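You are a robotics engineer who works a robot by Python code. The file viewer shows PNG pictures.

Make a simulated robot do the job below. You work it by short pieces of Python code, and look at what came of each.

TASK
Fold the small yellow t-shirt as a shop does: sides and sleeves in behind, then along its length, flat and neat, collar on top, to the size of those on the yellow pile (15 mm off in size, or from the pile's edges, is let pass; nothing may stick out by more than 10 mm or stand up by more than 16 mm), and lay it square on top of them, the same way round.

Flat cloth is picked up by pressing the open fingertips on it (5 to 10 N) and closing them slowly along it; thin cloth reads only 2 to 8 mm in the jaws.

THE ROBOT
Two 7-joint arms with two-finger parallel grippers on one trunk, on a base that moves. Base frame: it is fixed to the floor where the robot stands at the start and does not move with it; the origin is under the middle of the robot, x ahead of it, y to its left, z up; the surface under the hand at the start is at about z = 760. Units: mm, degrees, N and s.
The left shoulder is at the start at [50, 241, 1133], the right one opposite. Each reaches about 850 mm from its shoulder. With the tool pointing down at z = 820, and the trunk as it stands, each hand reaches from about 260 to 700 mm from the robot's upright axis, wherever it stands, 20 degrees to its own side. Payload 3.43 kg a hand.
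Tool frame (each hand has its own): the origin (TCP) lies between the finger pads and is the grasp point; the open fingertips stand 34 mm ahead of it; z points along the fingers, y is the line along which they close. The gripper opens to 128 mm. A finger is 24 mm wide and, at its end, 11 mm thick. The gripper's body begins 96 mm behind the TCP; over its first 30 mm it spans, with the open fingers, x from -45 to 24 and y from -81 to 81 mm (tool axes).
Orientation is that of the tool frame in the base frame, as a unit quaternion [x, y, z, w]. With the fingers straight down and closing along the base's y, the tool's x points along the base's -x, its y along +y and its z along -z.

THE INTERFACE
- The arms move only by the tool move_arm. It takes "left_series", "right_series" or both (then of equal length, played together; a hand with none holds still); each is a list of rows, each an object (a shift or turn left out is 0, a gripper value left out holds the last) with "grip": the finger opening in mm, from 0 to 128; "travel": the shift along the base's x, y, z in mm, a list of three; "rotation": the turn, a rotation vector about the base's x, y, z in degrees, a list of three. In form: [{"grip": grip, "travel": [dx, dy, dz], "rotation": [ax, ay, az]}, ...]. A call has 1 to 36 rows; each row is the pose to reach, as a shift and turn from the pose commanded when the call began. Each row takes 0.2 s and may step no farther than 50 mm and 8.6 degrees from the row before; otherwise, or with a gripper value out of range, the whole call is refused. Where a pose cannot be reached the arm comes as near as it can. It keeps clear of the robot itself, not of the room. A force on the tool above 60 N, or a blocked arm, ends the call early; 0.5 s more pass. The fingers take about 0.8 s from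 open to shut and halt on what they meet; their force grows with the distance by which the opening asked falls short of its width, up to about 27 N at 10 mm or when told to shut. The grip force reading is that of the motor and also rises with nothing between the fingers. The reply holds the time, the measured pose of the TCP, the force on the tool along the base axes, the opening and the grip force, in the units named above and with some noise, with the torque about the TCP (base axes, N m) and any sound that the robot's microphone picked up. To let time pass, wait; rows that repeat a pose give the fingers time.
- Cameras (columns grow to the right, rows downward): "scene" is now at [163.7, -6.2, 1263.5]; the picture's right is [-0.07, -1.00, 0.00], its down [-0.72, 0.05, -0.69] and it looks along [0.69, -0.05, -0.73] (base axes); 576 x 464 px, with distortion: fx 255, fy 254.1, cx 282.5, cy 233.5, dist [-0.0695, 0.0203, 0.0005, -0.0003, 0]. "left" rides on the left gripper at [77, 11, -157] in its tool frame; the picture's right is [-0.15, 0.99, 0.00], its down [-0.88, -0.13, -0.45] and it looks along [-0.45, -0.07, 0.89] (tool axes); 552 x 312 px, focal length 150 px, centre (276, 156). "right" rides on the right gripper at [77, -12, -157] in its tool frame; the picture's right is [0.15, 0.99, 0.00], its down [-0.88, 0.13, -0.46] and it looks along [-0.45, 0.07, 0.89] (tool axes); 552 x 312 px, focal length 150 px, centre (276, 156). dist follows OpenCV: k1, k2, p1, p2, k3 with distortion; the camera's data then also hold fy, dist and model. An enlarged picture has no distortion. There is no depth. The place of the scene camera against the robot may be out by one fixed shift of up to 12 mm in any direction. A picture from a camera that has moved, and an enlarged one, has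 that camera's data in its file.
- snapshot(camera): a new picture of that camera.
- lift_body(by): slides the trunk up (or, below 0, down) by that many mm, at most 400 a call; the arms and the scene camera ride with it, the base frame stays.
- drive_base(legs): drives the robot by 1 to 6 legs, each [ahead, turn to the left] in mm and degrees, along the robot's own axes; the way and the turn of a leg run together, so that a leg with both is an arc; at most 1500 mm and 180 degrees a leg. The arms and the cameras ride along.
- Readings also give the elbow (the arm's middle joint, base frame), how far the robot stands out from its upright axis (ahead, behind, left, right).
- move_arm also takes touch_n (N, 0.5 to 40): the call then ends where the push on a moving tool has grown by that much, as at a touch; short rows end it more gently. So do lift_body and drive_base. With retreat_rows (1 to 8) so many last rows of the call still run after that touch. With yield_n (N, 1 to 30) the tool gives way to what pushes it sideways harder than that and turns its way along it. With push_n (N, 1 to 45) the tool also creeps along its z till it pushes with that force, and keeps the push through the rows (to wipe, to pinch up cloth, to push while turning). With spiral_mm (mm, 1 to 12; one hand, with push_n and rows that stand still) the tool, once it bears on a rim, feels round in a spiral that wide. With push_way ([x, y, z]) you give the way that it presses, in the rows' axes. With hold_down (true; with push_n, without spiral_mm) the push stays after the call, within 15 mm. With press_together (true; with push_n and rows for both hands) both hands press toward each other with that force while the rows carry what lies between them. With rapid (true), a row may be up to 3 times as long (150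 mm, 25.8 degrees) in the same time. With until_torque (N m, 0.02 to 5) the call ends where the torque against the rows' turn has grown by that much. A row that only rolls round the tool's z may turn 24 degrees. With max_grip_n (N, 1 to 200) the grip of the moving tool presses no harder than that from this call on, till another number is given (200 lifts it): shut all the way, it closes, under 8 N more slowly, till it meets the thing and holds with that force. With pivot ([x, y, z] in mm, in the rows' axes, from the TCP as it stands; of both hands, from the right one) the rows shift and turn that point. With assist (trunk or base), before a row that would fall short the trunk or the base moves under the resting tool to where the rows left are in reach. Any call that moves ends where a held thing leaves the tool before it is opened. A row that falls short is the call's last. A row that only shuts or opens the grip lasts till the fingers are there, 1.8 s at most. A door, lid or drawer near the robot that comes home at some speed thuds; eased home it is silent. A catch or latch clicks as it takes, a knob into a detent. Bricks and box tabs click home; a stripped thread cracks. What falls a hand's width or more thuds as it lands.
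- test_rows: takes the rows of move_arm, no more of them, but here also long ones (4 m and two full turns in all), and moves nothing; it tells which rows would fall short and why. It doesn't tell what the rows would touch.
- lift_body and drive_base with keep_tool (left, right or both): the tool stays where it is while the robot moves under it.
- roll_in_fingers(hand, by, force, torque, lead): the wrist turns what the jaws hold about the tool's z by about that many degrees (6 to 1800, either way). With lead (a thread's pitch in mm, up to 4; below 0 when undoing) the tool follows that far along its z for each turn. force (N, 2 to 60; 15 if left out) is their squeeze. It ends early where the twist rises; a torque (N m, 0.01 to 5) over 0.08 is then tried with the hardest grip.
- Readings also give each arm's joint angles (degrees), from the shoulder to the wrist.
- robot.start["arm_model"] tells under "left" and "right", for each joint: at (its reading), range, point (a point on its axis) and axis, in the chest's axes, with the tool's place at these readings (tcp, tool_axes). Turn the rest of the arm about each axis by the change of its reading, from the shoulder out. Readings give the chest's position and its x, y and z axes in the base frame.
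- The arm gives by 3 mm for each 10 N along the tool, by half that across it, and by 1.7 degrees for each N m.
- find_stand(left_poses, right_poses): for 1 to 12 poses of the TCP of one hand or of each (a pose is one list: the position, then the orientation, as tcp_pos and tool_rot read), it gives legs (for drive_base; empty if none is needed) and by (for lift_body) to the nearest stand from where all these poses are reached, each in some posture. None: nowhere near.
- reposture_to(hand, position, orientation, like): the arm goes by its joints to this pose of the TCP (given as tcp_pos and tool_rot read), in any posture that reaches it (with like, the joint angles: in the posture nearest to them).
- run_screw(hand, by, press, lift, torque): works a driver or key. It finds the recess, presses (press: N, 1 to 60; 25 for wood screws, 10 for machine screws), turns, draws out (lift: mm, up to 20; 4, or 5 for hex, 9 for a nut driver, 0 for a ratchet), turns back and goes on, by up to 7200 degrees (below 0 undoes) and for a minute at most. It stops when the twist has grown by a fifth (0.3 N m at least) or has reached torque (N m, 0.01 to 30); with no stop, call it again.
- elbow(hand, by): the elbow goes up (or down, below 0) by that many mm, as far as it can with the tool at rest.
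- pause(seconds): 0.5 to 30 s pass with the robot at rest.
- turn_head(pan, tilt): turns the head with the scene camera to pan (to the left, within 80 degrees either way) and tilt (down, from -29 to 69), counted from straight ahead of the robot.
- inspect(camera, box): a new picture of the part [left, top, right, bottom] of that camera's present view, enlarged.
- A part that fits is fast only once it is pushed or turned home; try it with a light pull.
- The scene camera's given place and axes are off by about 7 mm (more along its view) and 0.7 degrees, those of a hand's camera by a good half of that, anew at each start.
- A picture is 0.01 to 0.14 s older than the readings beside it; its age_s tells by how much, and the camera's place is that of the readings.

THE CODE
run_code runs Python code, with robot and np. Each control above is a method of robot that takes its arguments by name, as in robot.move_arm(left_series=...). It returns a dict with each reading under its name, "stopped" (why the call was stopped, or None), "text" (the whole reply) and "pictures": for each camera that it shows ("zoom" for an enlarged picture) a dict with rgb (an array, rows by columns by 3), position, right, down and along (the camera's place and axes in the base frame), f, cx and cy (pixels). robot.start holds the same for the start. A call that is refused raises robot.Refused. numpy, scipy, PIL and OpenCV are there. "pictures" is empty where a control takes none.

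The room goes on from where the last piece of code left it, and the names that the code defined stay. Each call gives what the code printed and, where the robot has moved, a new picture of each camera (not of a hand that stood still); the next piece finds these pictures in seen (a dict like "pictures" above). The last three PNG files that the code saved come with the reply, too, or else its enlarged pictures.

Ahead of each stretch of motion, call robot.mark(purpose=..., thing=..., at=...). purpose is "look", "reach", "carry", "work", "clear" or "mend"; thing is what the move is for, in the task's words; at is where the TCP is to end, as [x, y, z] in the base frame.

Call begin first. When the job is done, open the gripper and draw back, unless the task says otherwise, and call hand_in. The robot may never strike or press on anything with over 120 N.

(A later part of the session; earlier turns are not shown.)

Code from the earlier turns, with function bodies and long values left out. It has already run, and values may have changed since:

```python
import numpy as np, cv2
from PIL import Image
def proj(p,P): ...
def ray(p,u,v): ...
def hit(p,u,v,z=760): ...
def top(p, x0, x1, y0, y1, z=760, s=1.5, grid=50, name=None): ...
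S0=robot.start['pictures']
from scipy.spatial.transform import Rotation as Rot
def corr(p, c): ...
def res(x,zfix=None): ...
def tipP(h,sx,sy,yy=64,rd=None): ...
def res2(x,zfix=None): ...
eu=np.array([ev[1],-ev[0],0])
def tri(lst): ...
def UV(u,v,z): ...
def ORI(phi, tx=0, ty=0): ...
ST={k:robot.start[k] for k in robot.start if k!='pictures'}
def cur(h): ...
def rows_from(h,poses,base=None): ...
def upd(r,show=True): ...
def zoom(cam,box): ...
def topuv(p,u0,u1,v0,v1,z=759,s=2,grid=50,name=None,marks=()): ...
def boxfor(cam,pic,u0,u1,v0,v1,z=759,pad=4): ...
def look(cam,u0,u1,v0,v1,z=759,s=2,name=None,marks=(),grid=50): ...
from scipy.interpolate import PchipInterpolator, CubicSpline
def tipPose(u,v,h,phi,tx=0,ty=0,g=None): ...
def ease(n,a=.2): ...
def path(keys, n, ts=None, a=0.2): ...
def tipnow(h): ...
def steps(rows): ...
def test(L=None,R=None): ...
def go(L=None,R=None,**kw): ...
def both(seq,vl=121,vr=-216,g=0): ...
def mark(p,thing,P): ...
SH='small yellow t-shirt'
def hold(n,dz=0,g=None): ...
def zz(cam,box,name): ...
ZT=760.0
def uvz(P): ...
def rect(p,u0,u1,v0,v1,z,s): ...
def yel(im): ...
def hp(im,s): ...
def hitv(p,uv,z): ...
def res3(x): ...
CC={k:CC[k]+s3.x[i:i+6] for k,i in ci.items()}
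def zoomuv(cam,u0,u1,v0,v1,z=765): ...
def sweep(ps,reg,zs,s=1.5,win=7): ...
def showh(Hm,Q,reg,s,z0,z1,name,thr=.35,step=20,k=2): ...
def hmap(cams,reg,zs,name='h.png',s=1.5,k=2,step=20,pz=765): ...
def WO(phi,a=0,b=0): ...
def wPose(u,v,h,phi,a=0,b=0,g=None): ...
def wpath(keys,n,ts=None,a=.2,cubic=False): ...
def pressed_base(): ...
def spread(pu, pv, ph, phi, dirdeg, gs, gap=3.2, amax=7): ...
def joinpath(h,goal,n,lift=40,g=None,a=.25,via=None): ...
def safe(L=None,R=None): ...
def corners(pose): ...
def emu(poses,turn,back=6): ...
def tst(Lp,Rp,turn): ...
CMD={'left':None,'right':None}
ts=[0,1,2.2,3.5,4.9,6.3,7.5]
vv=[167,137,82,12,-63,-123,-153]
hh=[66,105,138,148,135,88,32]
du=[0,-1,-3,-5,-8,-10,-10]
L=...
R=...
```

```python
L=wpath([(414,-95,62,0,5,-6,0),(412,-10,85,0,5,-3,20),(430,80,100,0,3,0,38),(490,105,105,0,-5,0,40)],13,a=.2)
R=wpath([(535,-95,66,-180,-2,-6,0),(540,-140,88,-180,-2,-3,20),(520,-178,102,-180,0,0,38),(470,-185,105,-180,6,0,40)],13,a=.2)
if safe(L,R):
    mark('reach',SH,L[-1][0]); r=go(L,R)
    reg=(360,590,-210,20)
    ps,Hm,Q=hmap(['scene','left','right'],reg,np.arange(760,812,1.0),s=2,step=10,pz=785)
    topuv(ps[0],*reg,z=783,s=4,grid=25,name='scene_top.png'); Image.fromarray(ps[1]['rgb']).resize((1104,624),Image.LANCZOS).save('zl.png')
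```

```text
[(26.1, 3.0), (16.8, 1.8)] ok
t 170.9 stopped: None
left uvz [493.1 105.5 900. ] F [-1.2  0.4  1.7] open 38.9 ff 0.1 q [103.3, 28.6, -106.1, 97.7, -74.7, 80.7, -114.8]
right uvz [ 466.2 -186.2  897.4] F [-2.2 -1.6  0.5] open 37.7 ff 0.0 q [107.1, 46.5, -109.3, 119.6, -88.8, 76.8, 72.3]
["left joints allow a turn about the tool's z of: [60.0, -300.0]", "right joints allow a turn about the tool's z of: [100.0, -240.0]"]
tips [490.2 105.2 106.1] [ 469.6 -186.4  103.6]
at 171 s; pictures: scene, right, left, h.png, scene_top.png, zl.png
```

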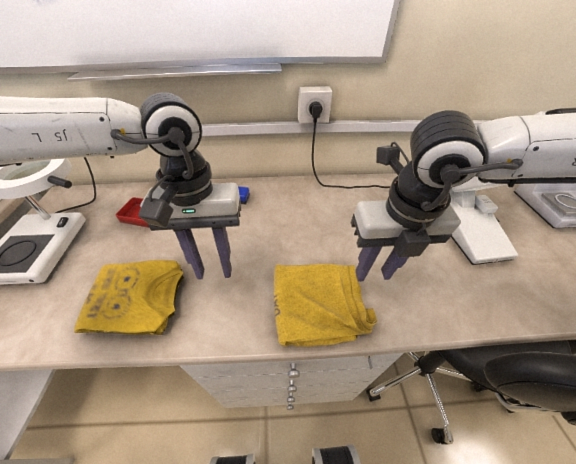

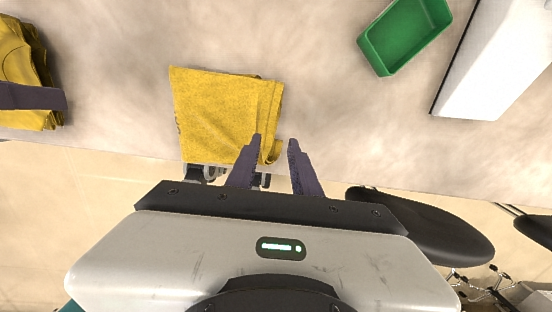

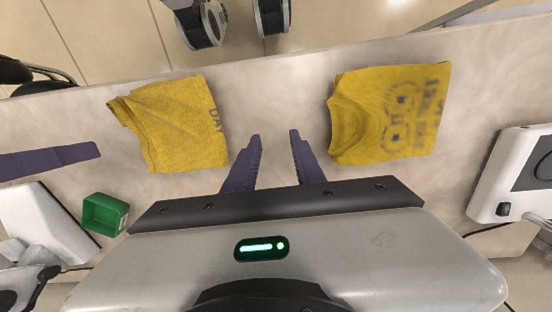

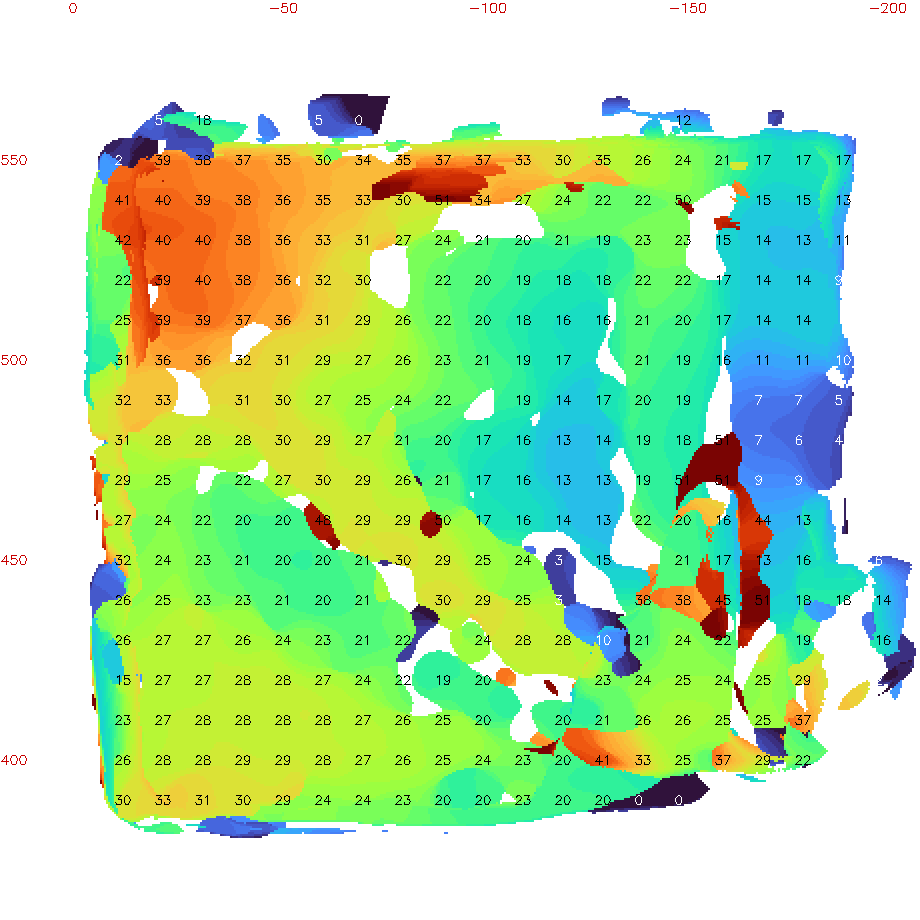

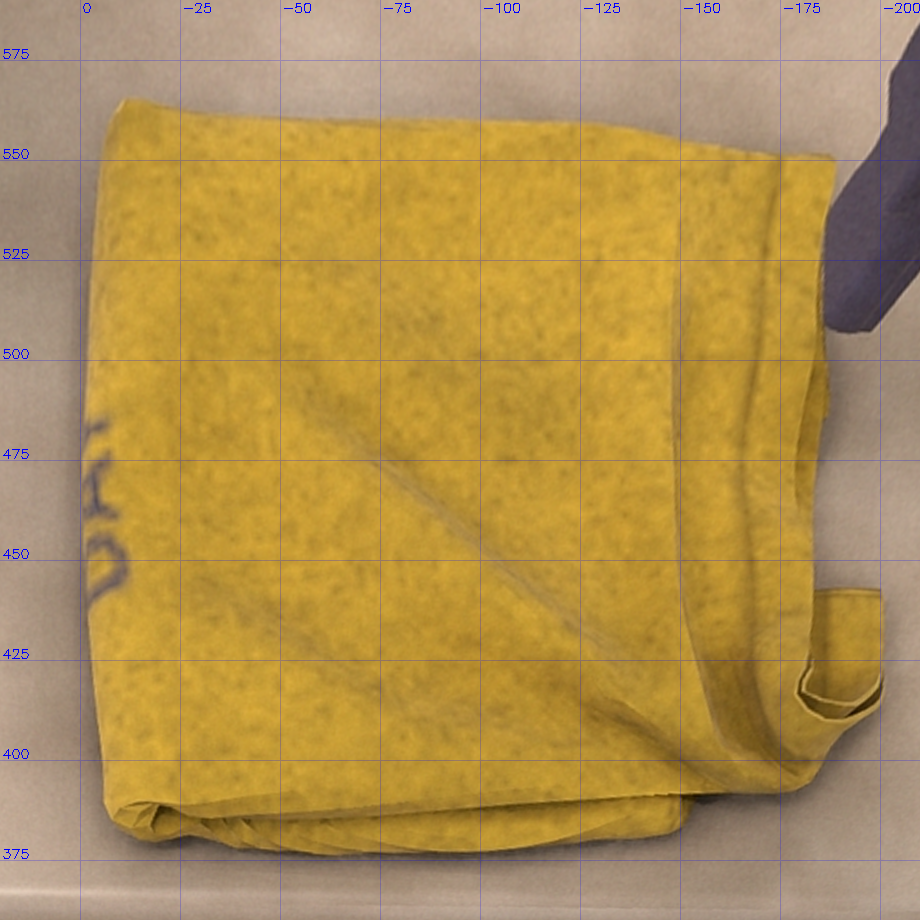

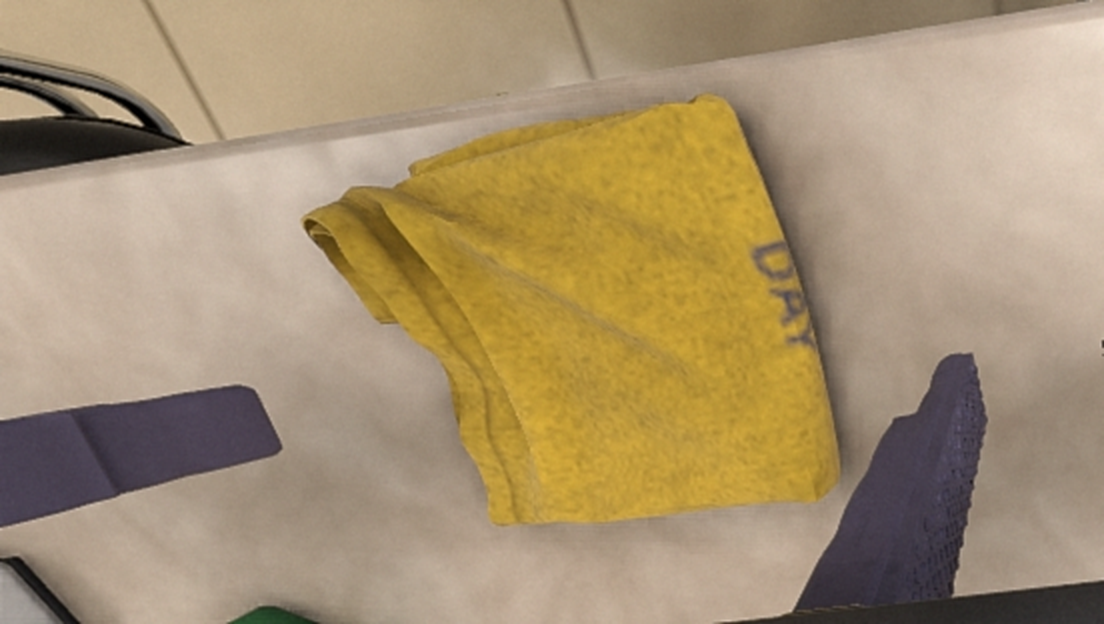

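```python
bx,by,bh=ST['robot x, y, heading']
SEP=131
def pair(u,v,h,th,b=0,ll=20,lr=12,g=0,sep=None):
    sep=sep or SEP
    Rz=Rot.from_euler('z',th,degrees=True); out=[]
    for sg,phi,a in((1,0,-ll),(-1,-180,lr)):
        R=Rz*WO(phi,a,b); out.append((UV(u,v,ZT+h)+Rz.apply(eu*sg*sep/2)-R.apply([0,0,34.]),R,g))
    return out
def split(seq): return [s[0] for s in seq],[s[1] for s in seq]
pre=[[wPose(540,60,90,0,-18,0,36),wPose(410,-120,90,-180,12,0,36)],pair(469.5,-21,55,0),pair(469.5,-21,15,0),pair(469.5,-21,120,0),pair(469.5,-15,230,0)]
for turn in (30,37,45,52):
  for bend in (-12,-22):
    yaw=[pair(480,-15,230,t) for t in np.linspace(0,180-turn,6)[1:]]
    lay=[pair(504,192,203,180,-5),pair(504,228,163,180,-8),pair(504,280,122,180,bend*.6),pair(504,335,75,180,bend*.9),pair(504,374,40,180,bend)]
    Ll,Rl=split(lay); La_,Ra_=split(pre+yaw)
    t=robot.test_rows(left_series=rows_from('left',La_+emu(Ll,turn,0),CMD['left']),right_series=rows_from('right',Ra_+emu(Rl,turn,0),CMD['right']))['text']
    print(turn,bend,[l[:175] for l in t.split('\n')])
```

```text
30 -12 ['right hand would fall short: row 14, 15 (row 14: the arm is stretched; short by 21.0 mm and 1.0 degrees; no clear posture reaches the last pose from here; it does with the bas']
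30 -22 ['right hand would fall short: row 15 (row 15: the arm is stretched; short by 8.0 mm and 0.0 degrees; the last pose is in reach with the trunk moved by -50.0 mm; with assist the']
37 -12 ['right hand would fall short: row 15 (row 15: the arm is stretched; short by 14.0 mm and 0.0 degrees; no clear posture reaches the last pose from here; it does with the base 10']
37 -22 ['every row is in reach']
45 -12 ['every row is in reach']
45 -22 ['every row is in reach']
52 -12 ['every row is in reach']
52 -22 ['every row is in reach']
at 171 s; pictures: scene
```

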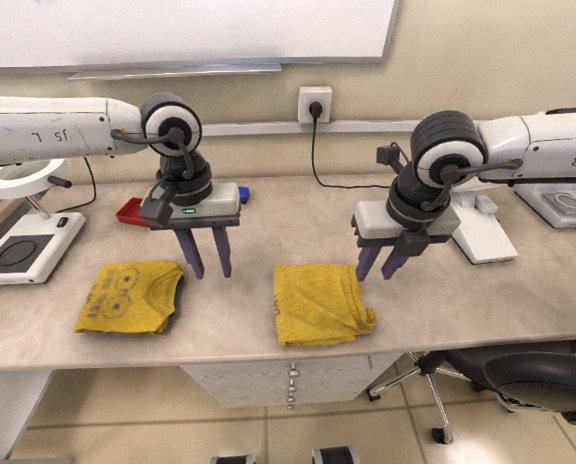

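```python
for turn,bend in ((50,-5),(50,0),(56,0),(56,8)):
    yaw=[pair(480,-15,230,t) for t in np.linspace(0,180-turn,6)[1:]]
    lay=[pair(504,192,203,180,-5),pair(504,228,163,180,-8),pair(504,280,122,180,-8),pair(504,335,75,180,-6),pair(504,378,40,180,bend)]
    Ll,Rl=split(lay); La_,Ra_=split(pre+yaw)
    t=robot.test_rows(left_series=rows_from('left',La_+emu(Ll,turn,0),CMD['left']),right_series=rows_from('right',Ra_+emu(Rl,turn,0),CMD['right']))['text']
    print(turn,bend,[l[:125] for l in t.split('\n')])
L=wpath([(490,105,105,0,-5,0,40),(535,55,95,0,-17,0,48),(535,-8,68,0,-20,0,48),(535,-13.5,45,0,-20,0,48),(535,-14,16,0,-20,0,48)],18,[0,1,2.1,2.9,4],a=.15)
R=wpath([(470,-185,105,-180,6,0,40),(412,-125,95,-180,12,0,48),(404,-28,64,-180,12,0,48),(404,-15.5,42,-180,12,0,48),(404,-15,14,-180,12,0,48)],18,[0,1,2.1,2.9,4],a=.15)
if safe(L,R):
    mark('reach',SH,L[-1][0]); r=go(L,R)
    zz('left',[170,60,400,190],'zl.png'); zz('right',[170,60,400,190],'zr.png')
```

```text
50 -5 ['every row is in reach']
50 0 ['every row is in reach']
56 0 ['every row is in reach']
56 8 ['right hand would fall short: row 15 (row 15: the arm is stretched; short by 5.0 mm and 1.0 degrees; no clear posture reaches ']
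[(20.2, 3.5), (29.1, 1.9)] ok
t 174.8 stopped: None
left uvz [546.8 -14.1 809.7] F [ 1.8 -1.7  2.6] open 46.6 ff 0.0 q [85.0, -7.4, -105.3, 38.1, -67.3, 91.4, -136.9]
right uvz [396.6 -16.2 805.8] F [-1.8  1.3  3. ] open 47.7 ff 0.0 q [95.4, 11.0, -112.7, 118.2, -107.4, 72.8, 111.8]
["left joints allow a turn about the tool's z of: [30.0, -320.0]", "right joints allow a turn about the tool's z of: [80.0, -290.0]"]
tips [535.2 -14.3  17.8] [403.6 -16.4  12.5]
at 175 s; pictures: scene, right, left, zl.png, zr.png
```

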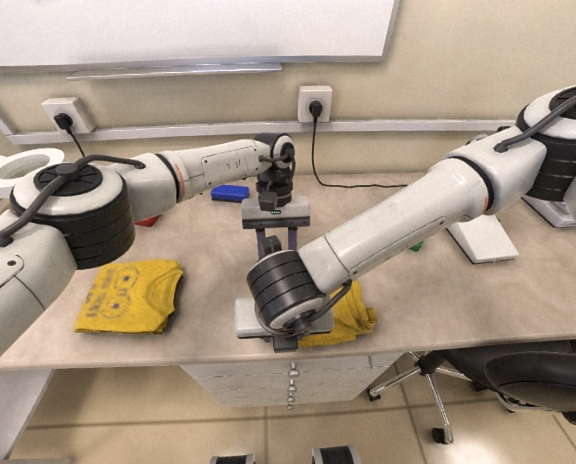

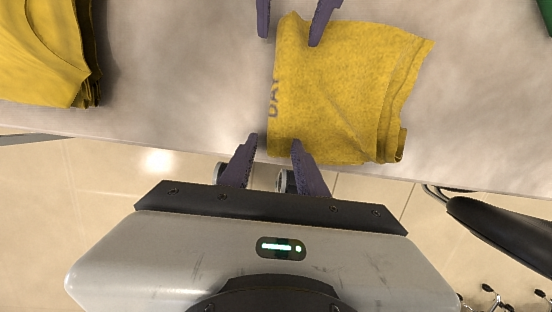

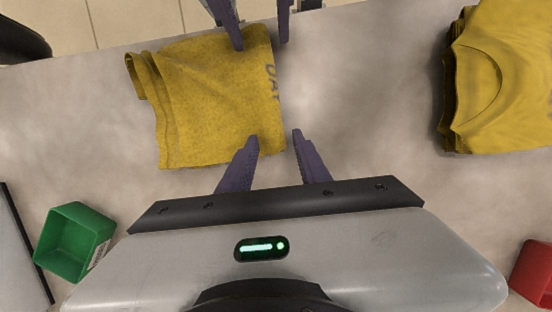

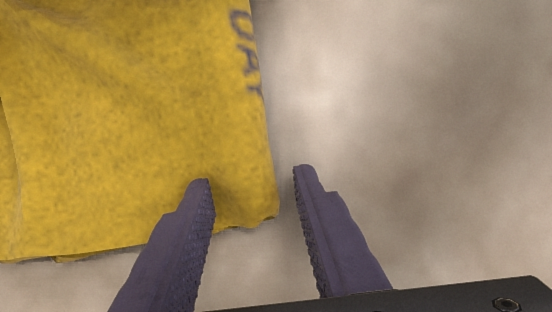

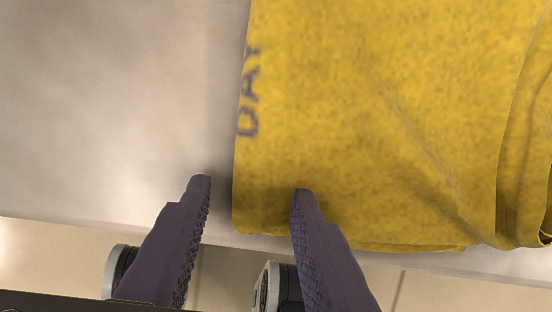

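```python
L=[wPose(535,-14-.6*i,16-min(3,1.5*i),0,-20,0,g) for i,g in zip(range(1,6),(37,26,14,0,0))]
R=[wPose(404,-15-.4*i,14,-180,12,0,g) for i,g in zip(range(1,6),(37,26,14,0,0))]
if safe(L,R):
    mark('work',SH,L[-1][0]); r=go(L,R)
    zz('left',[130,0,400,190],'zl.png'); zz('right',[170,0,440,190],'zr.png')
```

```text
[(1.6, 0.0), (0.4, 0.0)] ok
t 182.7 stopped: None
left uvz [546.6 -16.3 807. ] F [ 1.6 -0.8  2.5] open 7.8 ff 12.8 q [84.5, -8.0, -105.3, 37.0, -67.4, 91.5, -137.3]
right uvz [396.4 -17.7 806. ] F [-0.6  0.9  3.8] open 7.8 ff 10.4 q [95.4, 11.6, -112.7, 118.6, -107.6, 72.6, 111.5]
["left joints allow a turn about the tool's z of: [30.0, -320.0]", "right joints allow a turn about the tool's z of: [80.0, -290.0]"]
tips [534.9 -16.5  15.1] [403.3 -17.8  12.7]
at 183 s; pictures: scene, right, left, zl.png, zr.png
```

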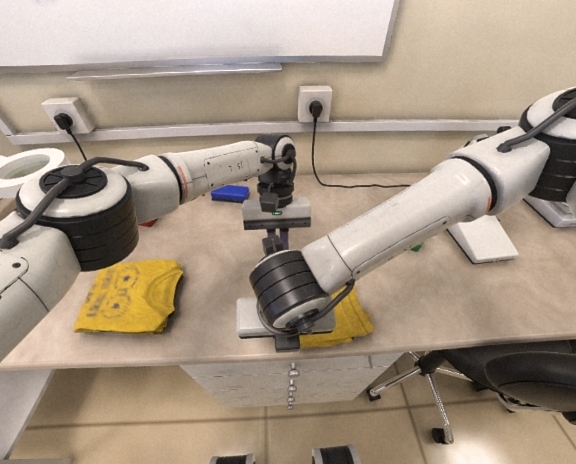

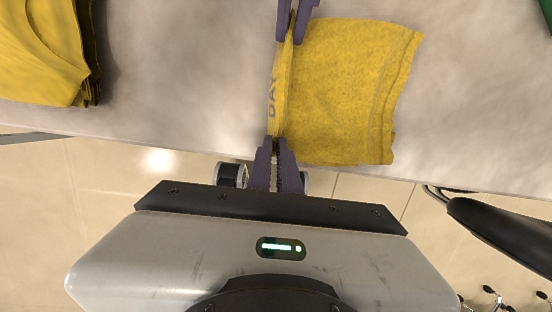

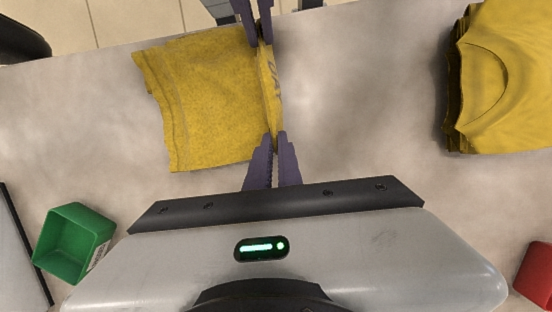

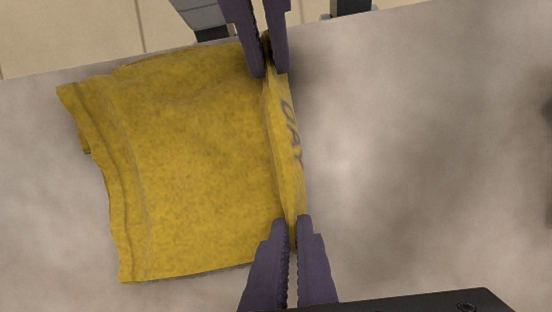

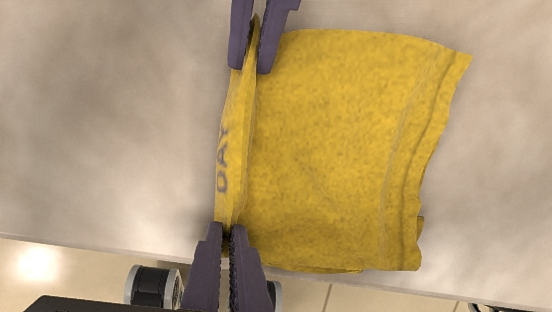

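```python
CMD={'left':None,'right':None}
def ppath(keys,n,ts=None,a=.2):
    K=np.array(keys,float)
    if ts is None: ts=np.r_[0,np.cumsum(np.linalg.norm(np.diff(K[:,:3],axis=0),axis=1)+1e-3)]
    ts=np.array(ts,float); f=PchipInterpolator(ts/ts[-1],K)
    return split([pair(*f(s)) for s in ease(n,a)])
SEP=131.5
L,R=ppath([(469.2,-17,14,0,0,20,12),(470,-26,70,0,0,19,13),(472,-32,150,0,0,18,14),(476,-25,228,0,0,17,15)],16,a=.2)
if safe(L,R):
    mark('carry',SH,L[-1][0]); r=go(L,R)
    zz('left',[150,0,400,190],'zl.png'); zz('right',[150,0,400,190],'zr.png')
```

```text
[(16.8, 0.5), (16.8, 0.3)] ok
t 187.1 stopped: None
left uvz [ 551.9  -26.  1019.4] F [-0.7  0.   0.4] open 7.8 ff 11.9 q [105.6, -9.2, -98.3, 35.8, -59.8, 108.2, -132.8]
right uvz [ 402.1  -25.3 1020.2] F [-2.  -0.6 -2.2] open 7.0 ff 8.9 q [117.7, 18.2, -90.8, 118.5, -77.6, 87.4, 100.3]
["left joints allow a turn about the tool's z of: [40.0, -310.0]", "right joints allow a turn about the tool's z of: [110.0, -270.0]"]
tips [541.9 -26.  226.9] [410.8 -25.4 227.3]
at 187 s; pictures: scene, right, left, zl.png, zr.png
```

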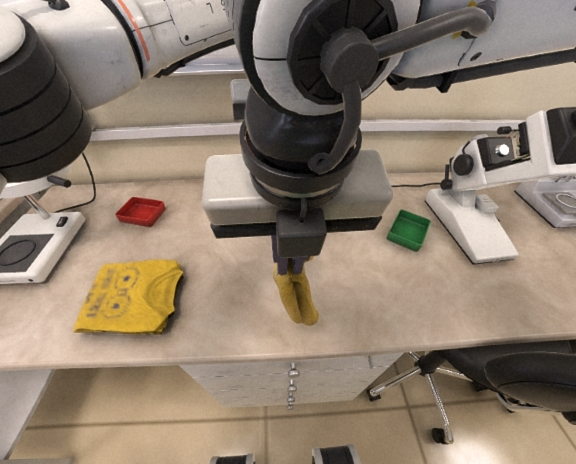

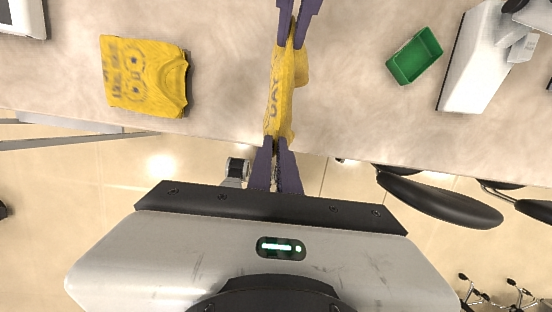

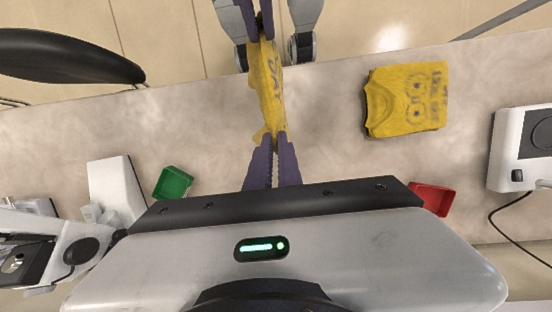

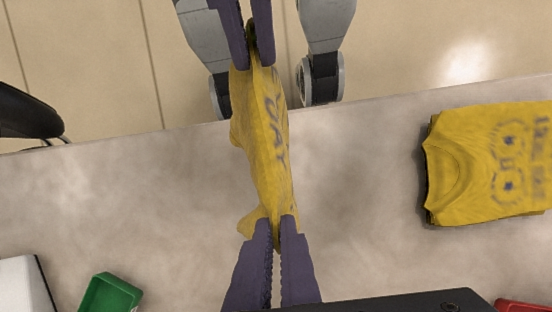

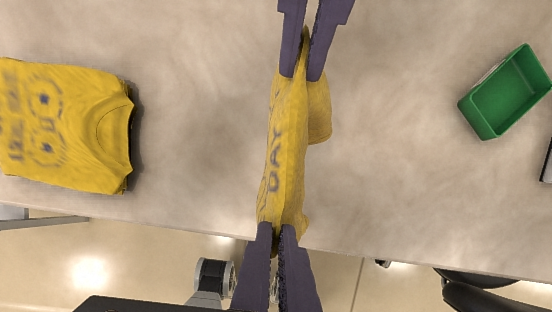

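```python
L,R=ppath([(476,-25,228,0,0,17,15),(488,-15,230,45,0,16.5,15.5),(495,-5,230,90,0,16,16)],16,a=.2)
if safe(L,R):
    mark('carry',SH,L[-1][0]); r=go(L,R)
    pf=zz('scene',[205,170,365,298],'zs.png'); Image.fromarray(pf['rgb']).resize((1152,922),Image.LANCZOS).save('zs.png')
```

```text
[(10.4, 8.3), (11.6, 8.3)] ok
t 192.3 stopped: None
left uvz [ 495.7   69.7 1022.3] F [-0.5 -0.5  1.4] open 7.4 ff 10.4 q [120.7, 32.8, -107.5, 99.5, -56.8, 72.4, -29.9]
right uvz [ 495.5  -79.9 1022. ] F [-1.7 -0.4  0.1] open 6.7 ff 6.6 q [100.9, 35.2, -81.7, 100.6, -72.5, 87.8, -21.7]
["left joints allow a turn about the tool's z of: [150.0, -230.0]", "right joints allow a turn about the tool's z of: [200.0, -150.0]"]
tips [495.6  60.3 229.6] [495.5 -70.6 229.3]
at 192 s; pictures: scene, right, left, zs.png
```

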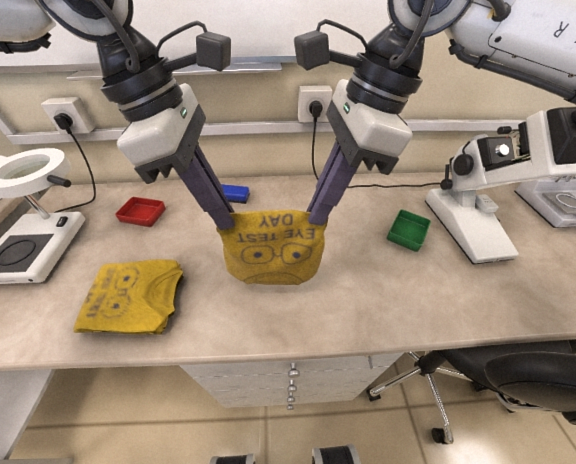

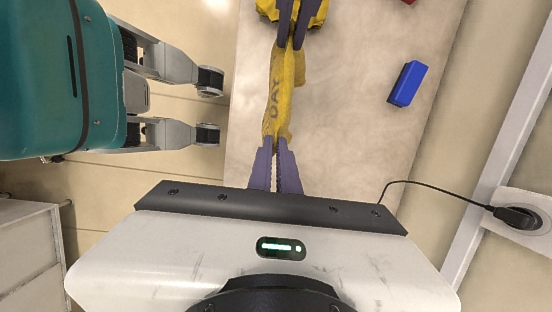

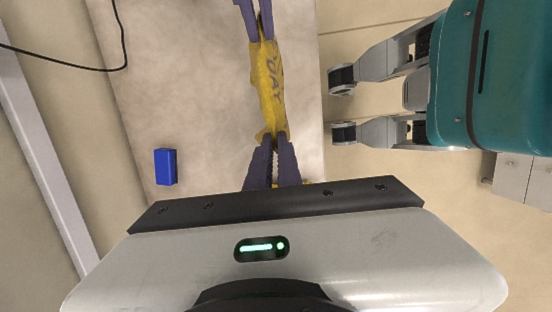

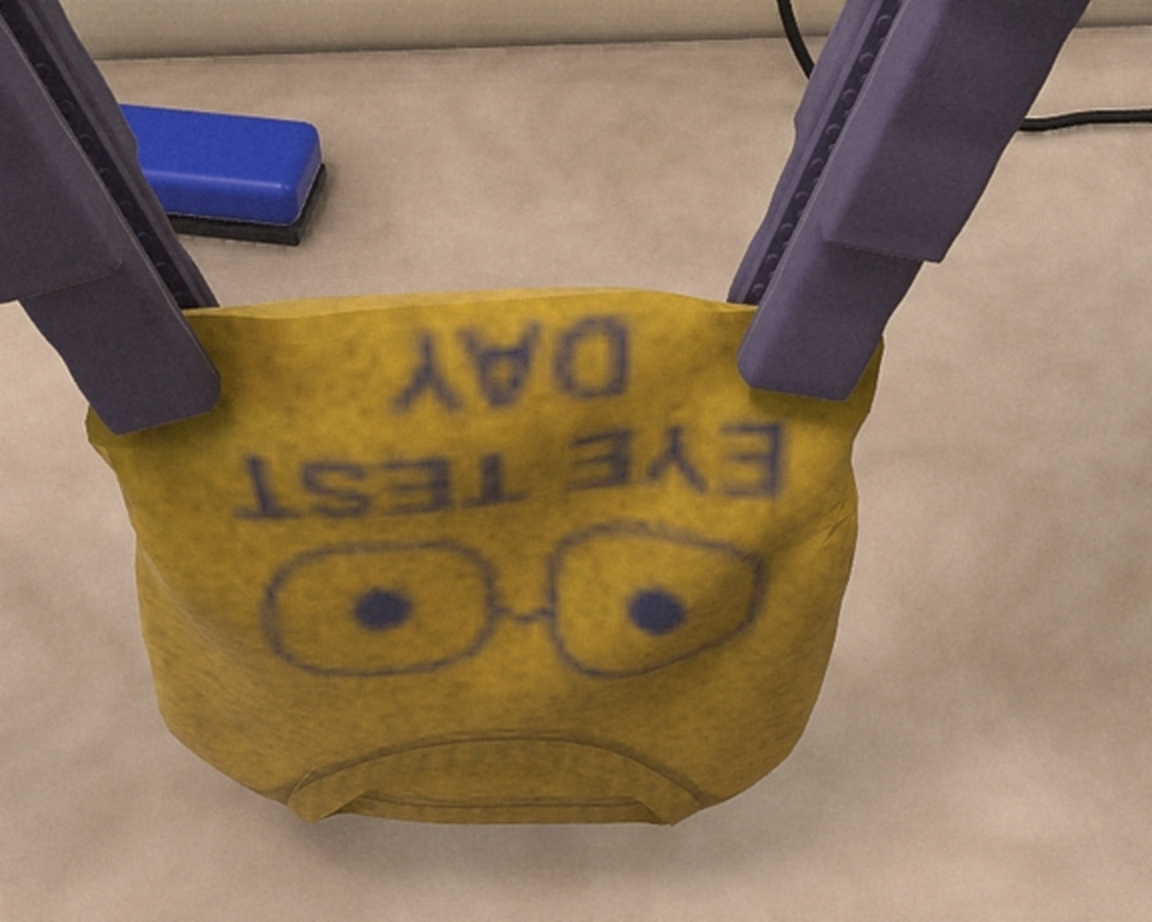

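```python
for nm,uv in (('neckL',(312,822)),('neckR',(672,825)),('shL',(165,725)),('shR',(800,735)),('eyeL',(383,610)),('eyeR',(657,612)),('top',(510,290))):
    print(nm,[uvz(hit(pf,uv[0]/2,uv[1]/2,ZT+h)).tolist() for h in ((50,60,70) if 'neck' in nm else (75,85,95) if 'sh' in nm else (165,175,185) if 'eye' in nm else (245,255))])
a_=zz('right',[235,0,335,150],'zr.png'); b_=zz('left',[215,10,325,160],'zl.png')
look('scene',390,620,160,430,z=783,s=3,grid=25);
```

```text
neckL [[496.9, 49.5, 50.0], [490.7, 48.3, 60.0], [484.5, 47.2, 70.0]]
neckR [[489.5, -52.4, 50.0], [483.5, -51.3, 60.0], [477.4, -50.2, 70.0]]
shL [[515.3, 88.5, 75.0], [508.3, 86.4, 85.0], [501.2, 84.2, 95.0]]
shR [[500.8, -88.2, 75.0], [494.1, -86.2, 85.0], [487.5, -84.2, 95.0]]
eyeL [[481.2, 21.2, 165.0], [473.3, 20.5, 175.0], [465.4, 19.7, 185.0]]
eyeR [[476.6, -42.2, 165.0], [468.8, -41.0, 175.0], [461.1, -39.9, 185.0]]
top [[500.7, -10.7, 245.0], [489.5, -10.4, 255.0]]
at 193 s; pictures: zr.png, zl.png, scene_top.png
```

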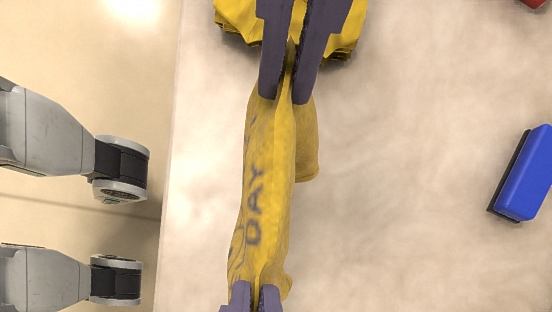

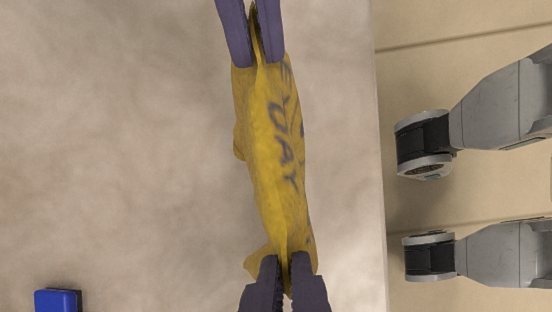

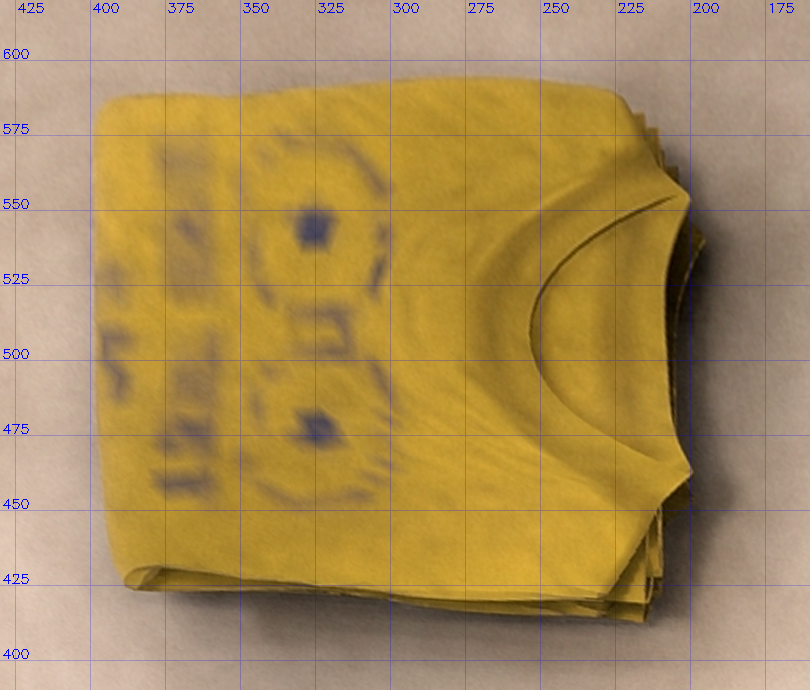

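```python
pl0=dict(S0['left']); Rz=Rot.from_euler('z',7.25,degrees=True)
T0=np.array(robot.start['left_tcp_pos']); pl0['position']=np.array([438.8,230.1,1031.0])+Rz.apply(pl0['position']-T0)
for k in('right','down','along'): pl0[k]=Rz.apply(pl0[k])
sc_=corr(robot.snapshot(camera='scene')['pictures']['scene'],CC['scene'])
for a1,b1 in (((425,194),(69,184)),((448,215),(66,162)),((440,98),(84,222))):
    print(uvz(tri([(corr(pl0,CC['left']),a1),(sc_,b1)])))
```

```text
[652.4 398.7 205.9]
[659.1 390.4 250.9]
[434.  233.7 315.2]
at 193 s; pictures: none, as the robot has not moved
```

```python
pz=zz('scene',[0,125,150,245],'zs.png'); Image.fromarray(pz['rgb']).resize((1152,922),Image.LANCZOS).save('zs.png')
Image.fromarray(S0['left']['rgb'][60:300,400:552]).resize((608,960),Image.LANCZOS).save('zl.png')
import os; print(sorted(os.listdir('.'))[:30])
```

```text
['.link', '.mark', '.new', '.shown', 'dr.png', 'f1.png', 'f2.png', 'h.png', 'left_top.png', 'now.json', 'pics', 'printed.txt', 'right_top.png', 'scene_top.png', 't_left.png', 't_right.png', 't_scene.png', 'zl.png', 'zr.png', 'zs.png', 'zs2.png']
at 193 s; pictures: zs.png, zl.png
```

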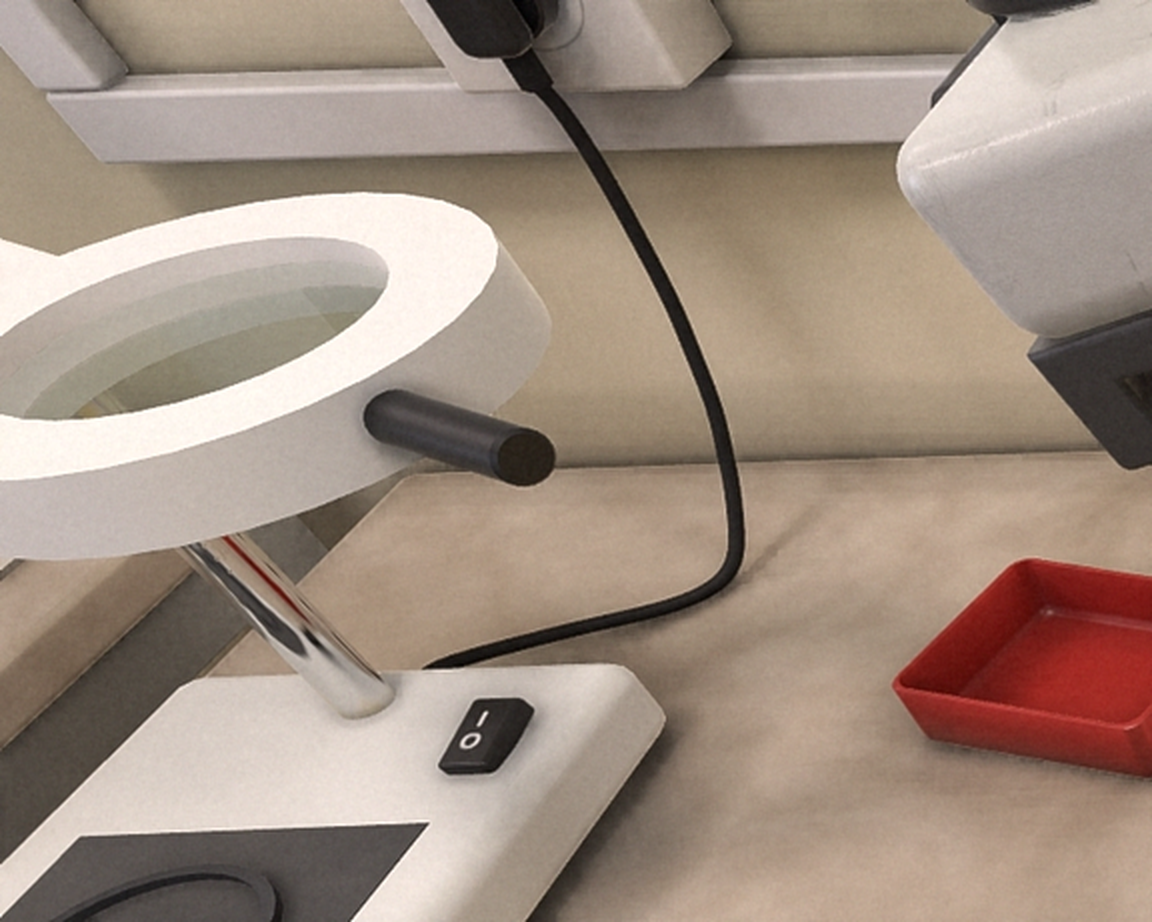

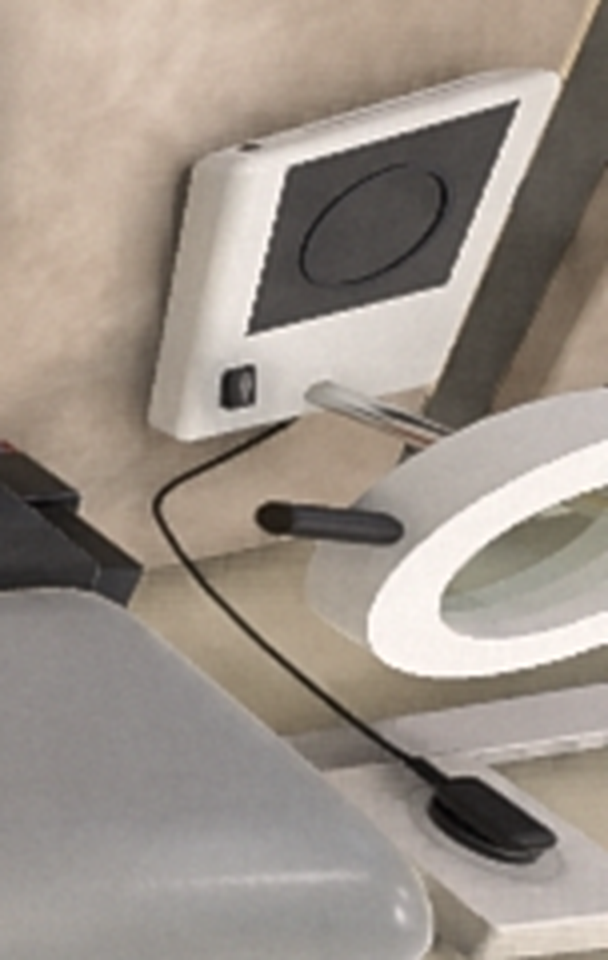

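```python
pL=corr(S0['left'],CC['left']); cv=lambda x,y:(400+x/4,60+y/4)
for nm,a1,b1 in (('handle end',(274,518),(525,456)),('handle root',(392,527),(380,412)),('switch',(238,387),(483,735)),('pole foot',(318,394),(368,697))):
    print(nm,uvz(tri([(pL,cv(*a1)),(pz,np.array(b1)/2)])))
hr=tri([(pL,cv(392,527)),(pz,np.array((380,412))/2)])[2]
for uv in ((495,235),(497,262),(440,325),(300,400),(150,450),(0,480),(360,193),(200,212)):
    print('ring top',uv,uvz(hit(pz,uv[0]/2,uv[1]/2,hr+15)))
for uv in ((370,620),(450,520),(600,440),(440,678)):
    print('ring top L',uv,uvz(hit(pL,*cv(*uv),hr+15)))
```

```text
handle end [646.3 396.7 211.2]
handle root [653.9 432.2 221.9]
switch [729.6 564.3  35.2]
pole foot [763.8 631.3  26.6]
ring top (495, 235) [720.  426.6 236.9]
ring top (497, 262) [704.4 417.8 236.9]
ring top (440, 325) [671.3 415.2 236.9]
ring top (300, 400) [636.8 430.8 236.9]
ring top (150, 450) [616.5 454.4 236.9]
ring top (0, 480) [605.8 482.4 236.9]
ring top (360, 193) [748.1 480.3 236.9]
ring top (200, 212) [739.3 520.4 236.9]
ring top L (370, 620) [692.3 418.7 236.9]
ring top L (450, 520) [636.  431.9 236.9]
ring top L (600, 440) [608.7 470.8 236.9]
ring top L (440, 678) [748.4 461.6 236.9]
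at 193 s; pictures: none, as the robot has not moved
```

```python
def lampgap(pose):
    P,R,g=pose
    pts=np.array([[x,y,z] for x in(-47,30) for y in np.linspace(-98,98,9) for z in(-96,-130,-165)]+[[50*np.cos(t),50*np.sin(t),z] for t in np.linspace(0,6.28,12) for z in(-180,-230,-280)]+[[x,y,z] for x in(60,112) for y in(-35,35) for z in(-150,-200)])
    W=np.array([uvz(P+R.apply(p)) for p in pts])
    dr=np.hypot(np.maximum(0,np.hypot(W[:,0]-680,W[:,1]-495)-80),np.maximum(0,np.abs(W[:,2]-220)-27))
    dh=np.min([np.linalg.norm(W-np.array([646,397,211])-t*np.array([8,35,11]),axis=1)-7 for t in(0,.5,1)],0)
    return round(float(min(dr.min(),dh.min())),0)
hold1=pair(505,140,228,135,0,17,13)
for turn in (44,50):
  lay=[pair(506,165,215,180,-5,20,7),pair(506,225,165,180,-10,22,4),pair(506,280,122,180,-14,24,1),pair(506,335,78,180,-17,25,-1),pair(506,376,48,180,-18,26,-2),pair(506,392,52,180,-20,27,-3)]
  seqL,seqR=split([pair(500,70,229,112,0,16,15),hold1])
  for t in np.linspace(0,turn,6)[1:]: seqL+=emu([hold1[0]],t,0); seqR+=emu([hold1[1]],t,0)
  Ll,Rl=split(lay)
  t=robot.test_rows(left_series=rows_from('left',seqL+emu(Ll,turn,0),CMD['left']),right_series=rows_from('right',seqR+emu(Rl,turn,0),CMD['right']))['text']
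  print(turn,[l[:175] for l in t.split('\n')])
print([lampgap(p) for p in Rl],[lampgap(p) for p in Ll])
```

```text
44 ['every row is in reach']
50 ['every row is in reach']
[192.0, 131.0, 77.0, 30.0, 14.0, 9.0] [296.0, 259.0, 234.0, 207.0, 183.0, 182.0]
at 193 s; pictures: scene
```

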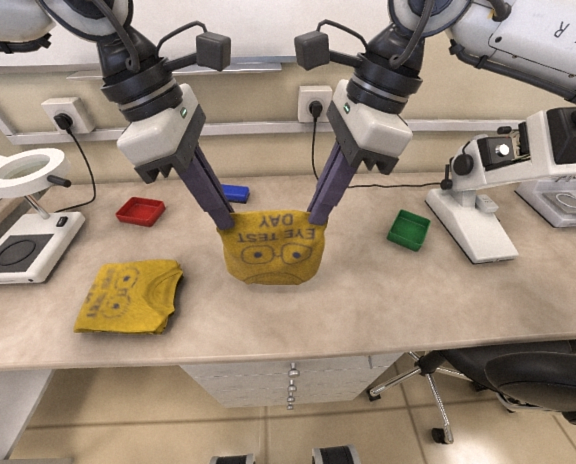

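```python
L,R=ppath([(495,-5,230,90,0,16,16),(500,65,229,112,0,16.5,14.5),(505,140,228,135,0,17,13)],12,a=.22)
if safe(L,R):
    mark('carry',SH,L[-1][0]); r=go(L,R)
    if not r['stopped']:
        r=upd(robot.drive_base(legs=[[0,44]],keep_tool='both')); print(r['robot x, y, heading']); print(r['text'].split('head pan')[1]); CMD={'left':None,'right':None}
        print(tipnow('left'),tipnow('right'))
```

```text
[(15.2, 4.9), (19.9, 4.9)] ok
t 195.8 stopped: None
left uvz [ 452.5  192.1 1020.1] F [ 0.6 -0.3  1.6] open 7.0 ff 10.4 q [137.0, 57.0, -120.1, 123.3, -68.1, 70.1, 14.3]
right uvz [ 557.    87.8 1020.5] F [ 0.2 -2.8 -0.2] open 6.3 ff 6.5 q [100.9, -9.7, -82.4, 41.9, -74.2, 99.5, -79.4]
["left joints allow a turn about the tool's z of: [190.0, -160.0]", "right joints allow a turn about the tool's z of: [260.0, -90.0]"]
tips [459.5 185.1 227.6] [551.8  93.3 227.4]
t 202.5 stopped: None
left uvz [ 456.2  184.5 1019.6] F [1.5 0.5 1.9] open 7.0 ff 10.0 q [116.1, -1.0, -101.1, 77.7, -57.1, 69.1, -15.7]
right uvz [ 559.7   76.4 1020.2] F [ 0.1 -0.6  0.6] open 6.3 ff 6.4 q [99.5, 64.6, -79.4, 104.0, -71.0, 98.8, -46.8]
[50.3, 7.8, 54.3]
, tilt: [-3.8, 46.5]
stops so far: 1
[462.83390728 177.23658413 227.04447887] [554.37529873  81.96944812 227.09189833]
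at 203 s; pictures: scene, right, left
```

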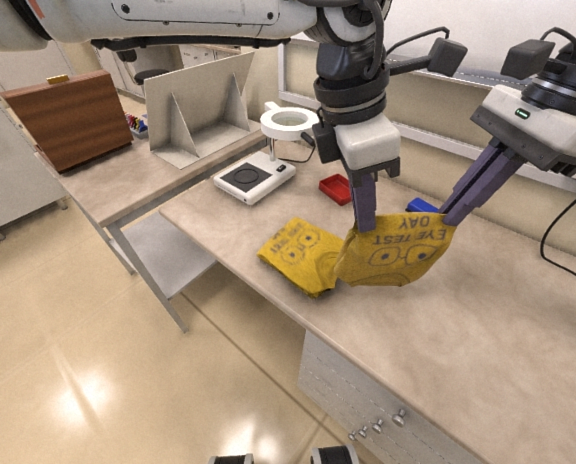

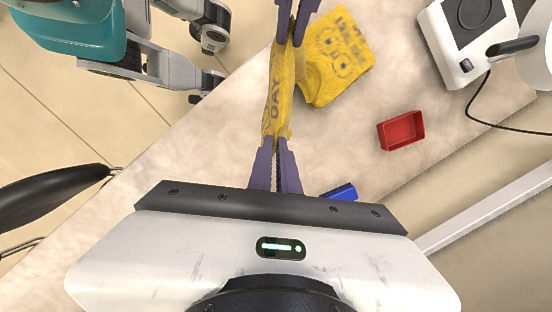

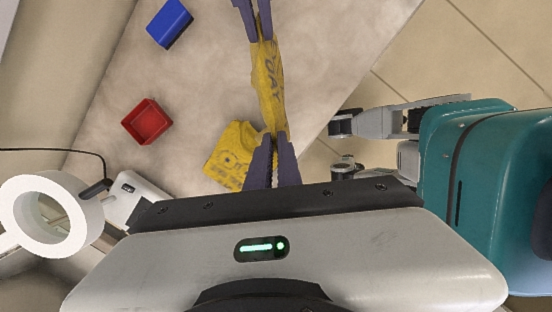

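```python
reg=(390,620,160,430)
look('right',*reg,z=783,s=3,grid=25); look('scene',*reg,z=783,s=3,grid=25)
sn={c:corr(robot.snapshot(camera=c)['pictures'][c],CC[c]) for c in('scene','left','right')}
print('handle end',uvz(tri([(sn['right'],(489,51)),(sn['left'],(108,182))])))
pf=zz('scene',[320,195,470,315],'zs.png')
```

```text
handle end [637.8 385.7 218.6]
at 203 s; pictures: right_top.png, scene_top.png, zs.png
```

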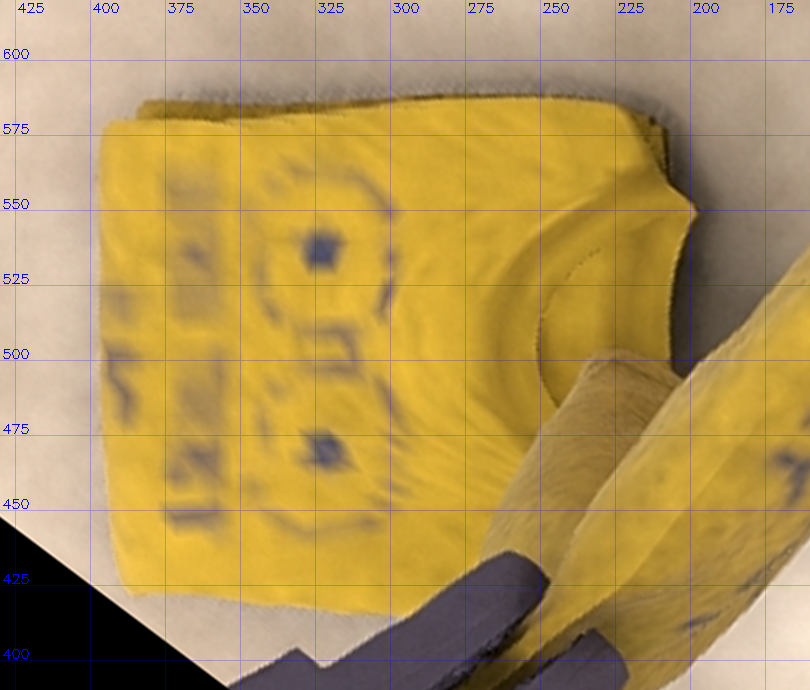

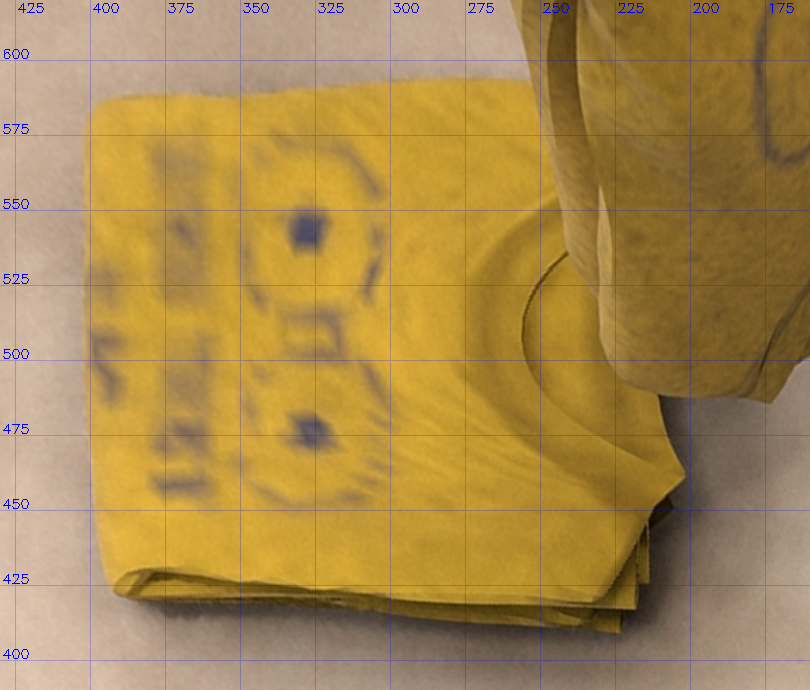

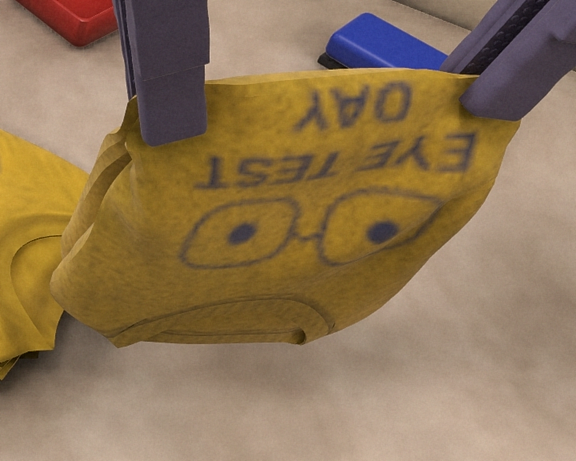

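```python
a_=zz('right',[245,30,325,150],'zr.png'); b_=zz('left',[225,30,305,150],'zl.png')
for p,n in((a_,'zr.png'),(b_,'zl.png')): Image.fromarray(p['rgb']).resize((1104,624),Image.LANCZOS).save(n)
pf=zz('scene',[325,215,385,295],'zs.png')
```

```text
at 203 s; pictures: zr.png, zl.png, zs.png
```

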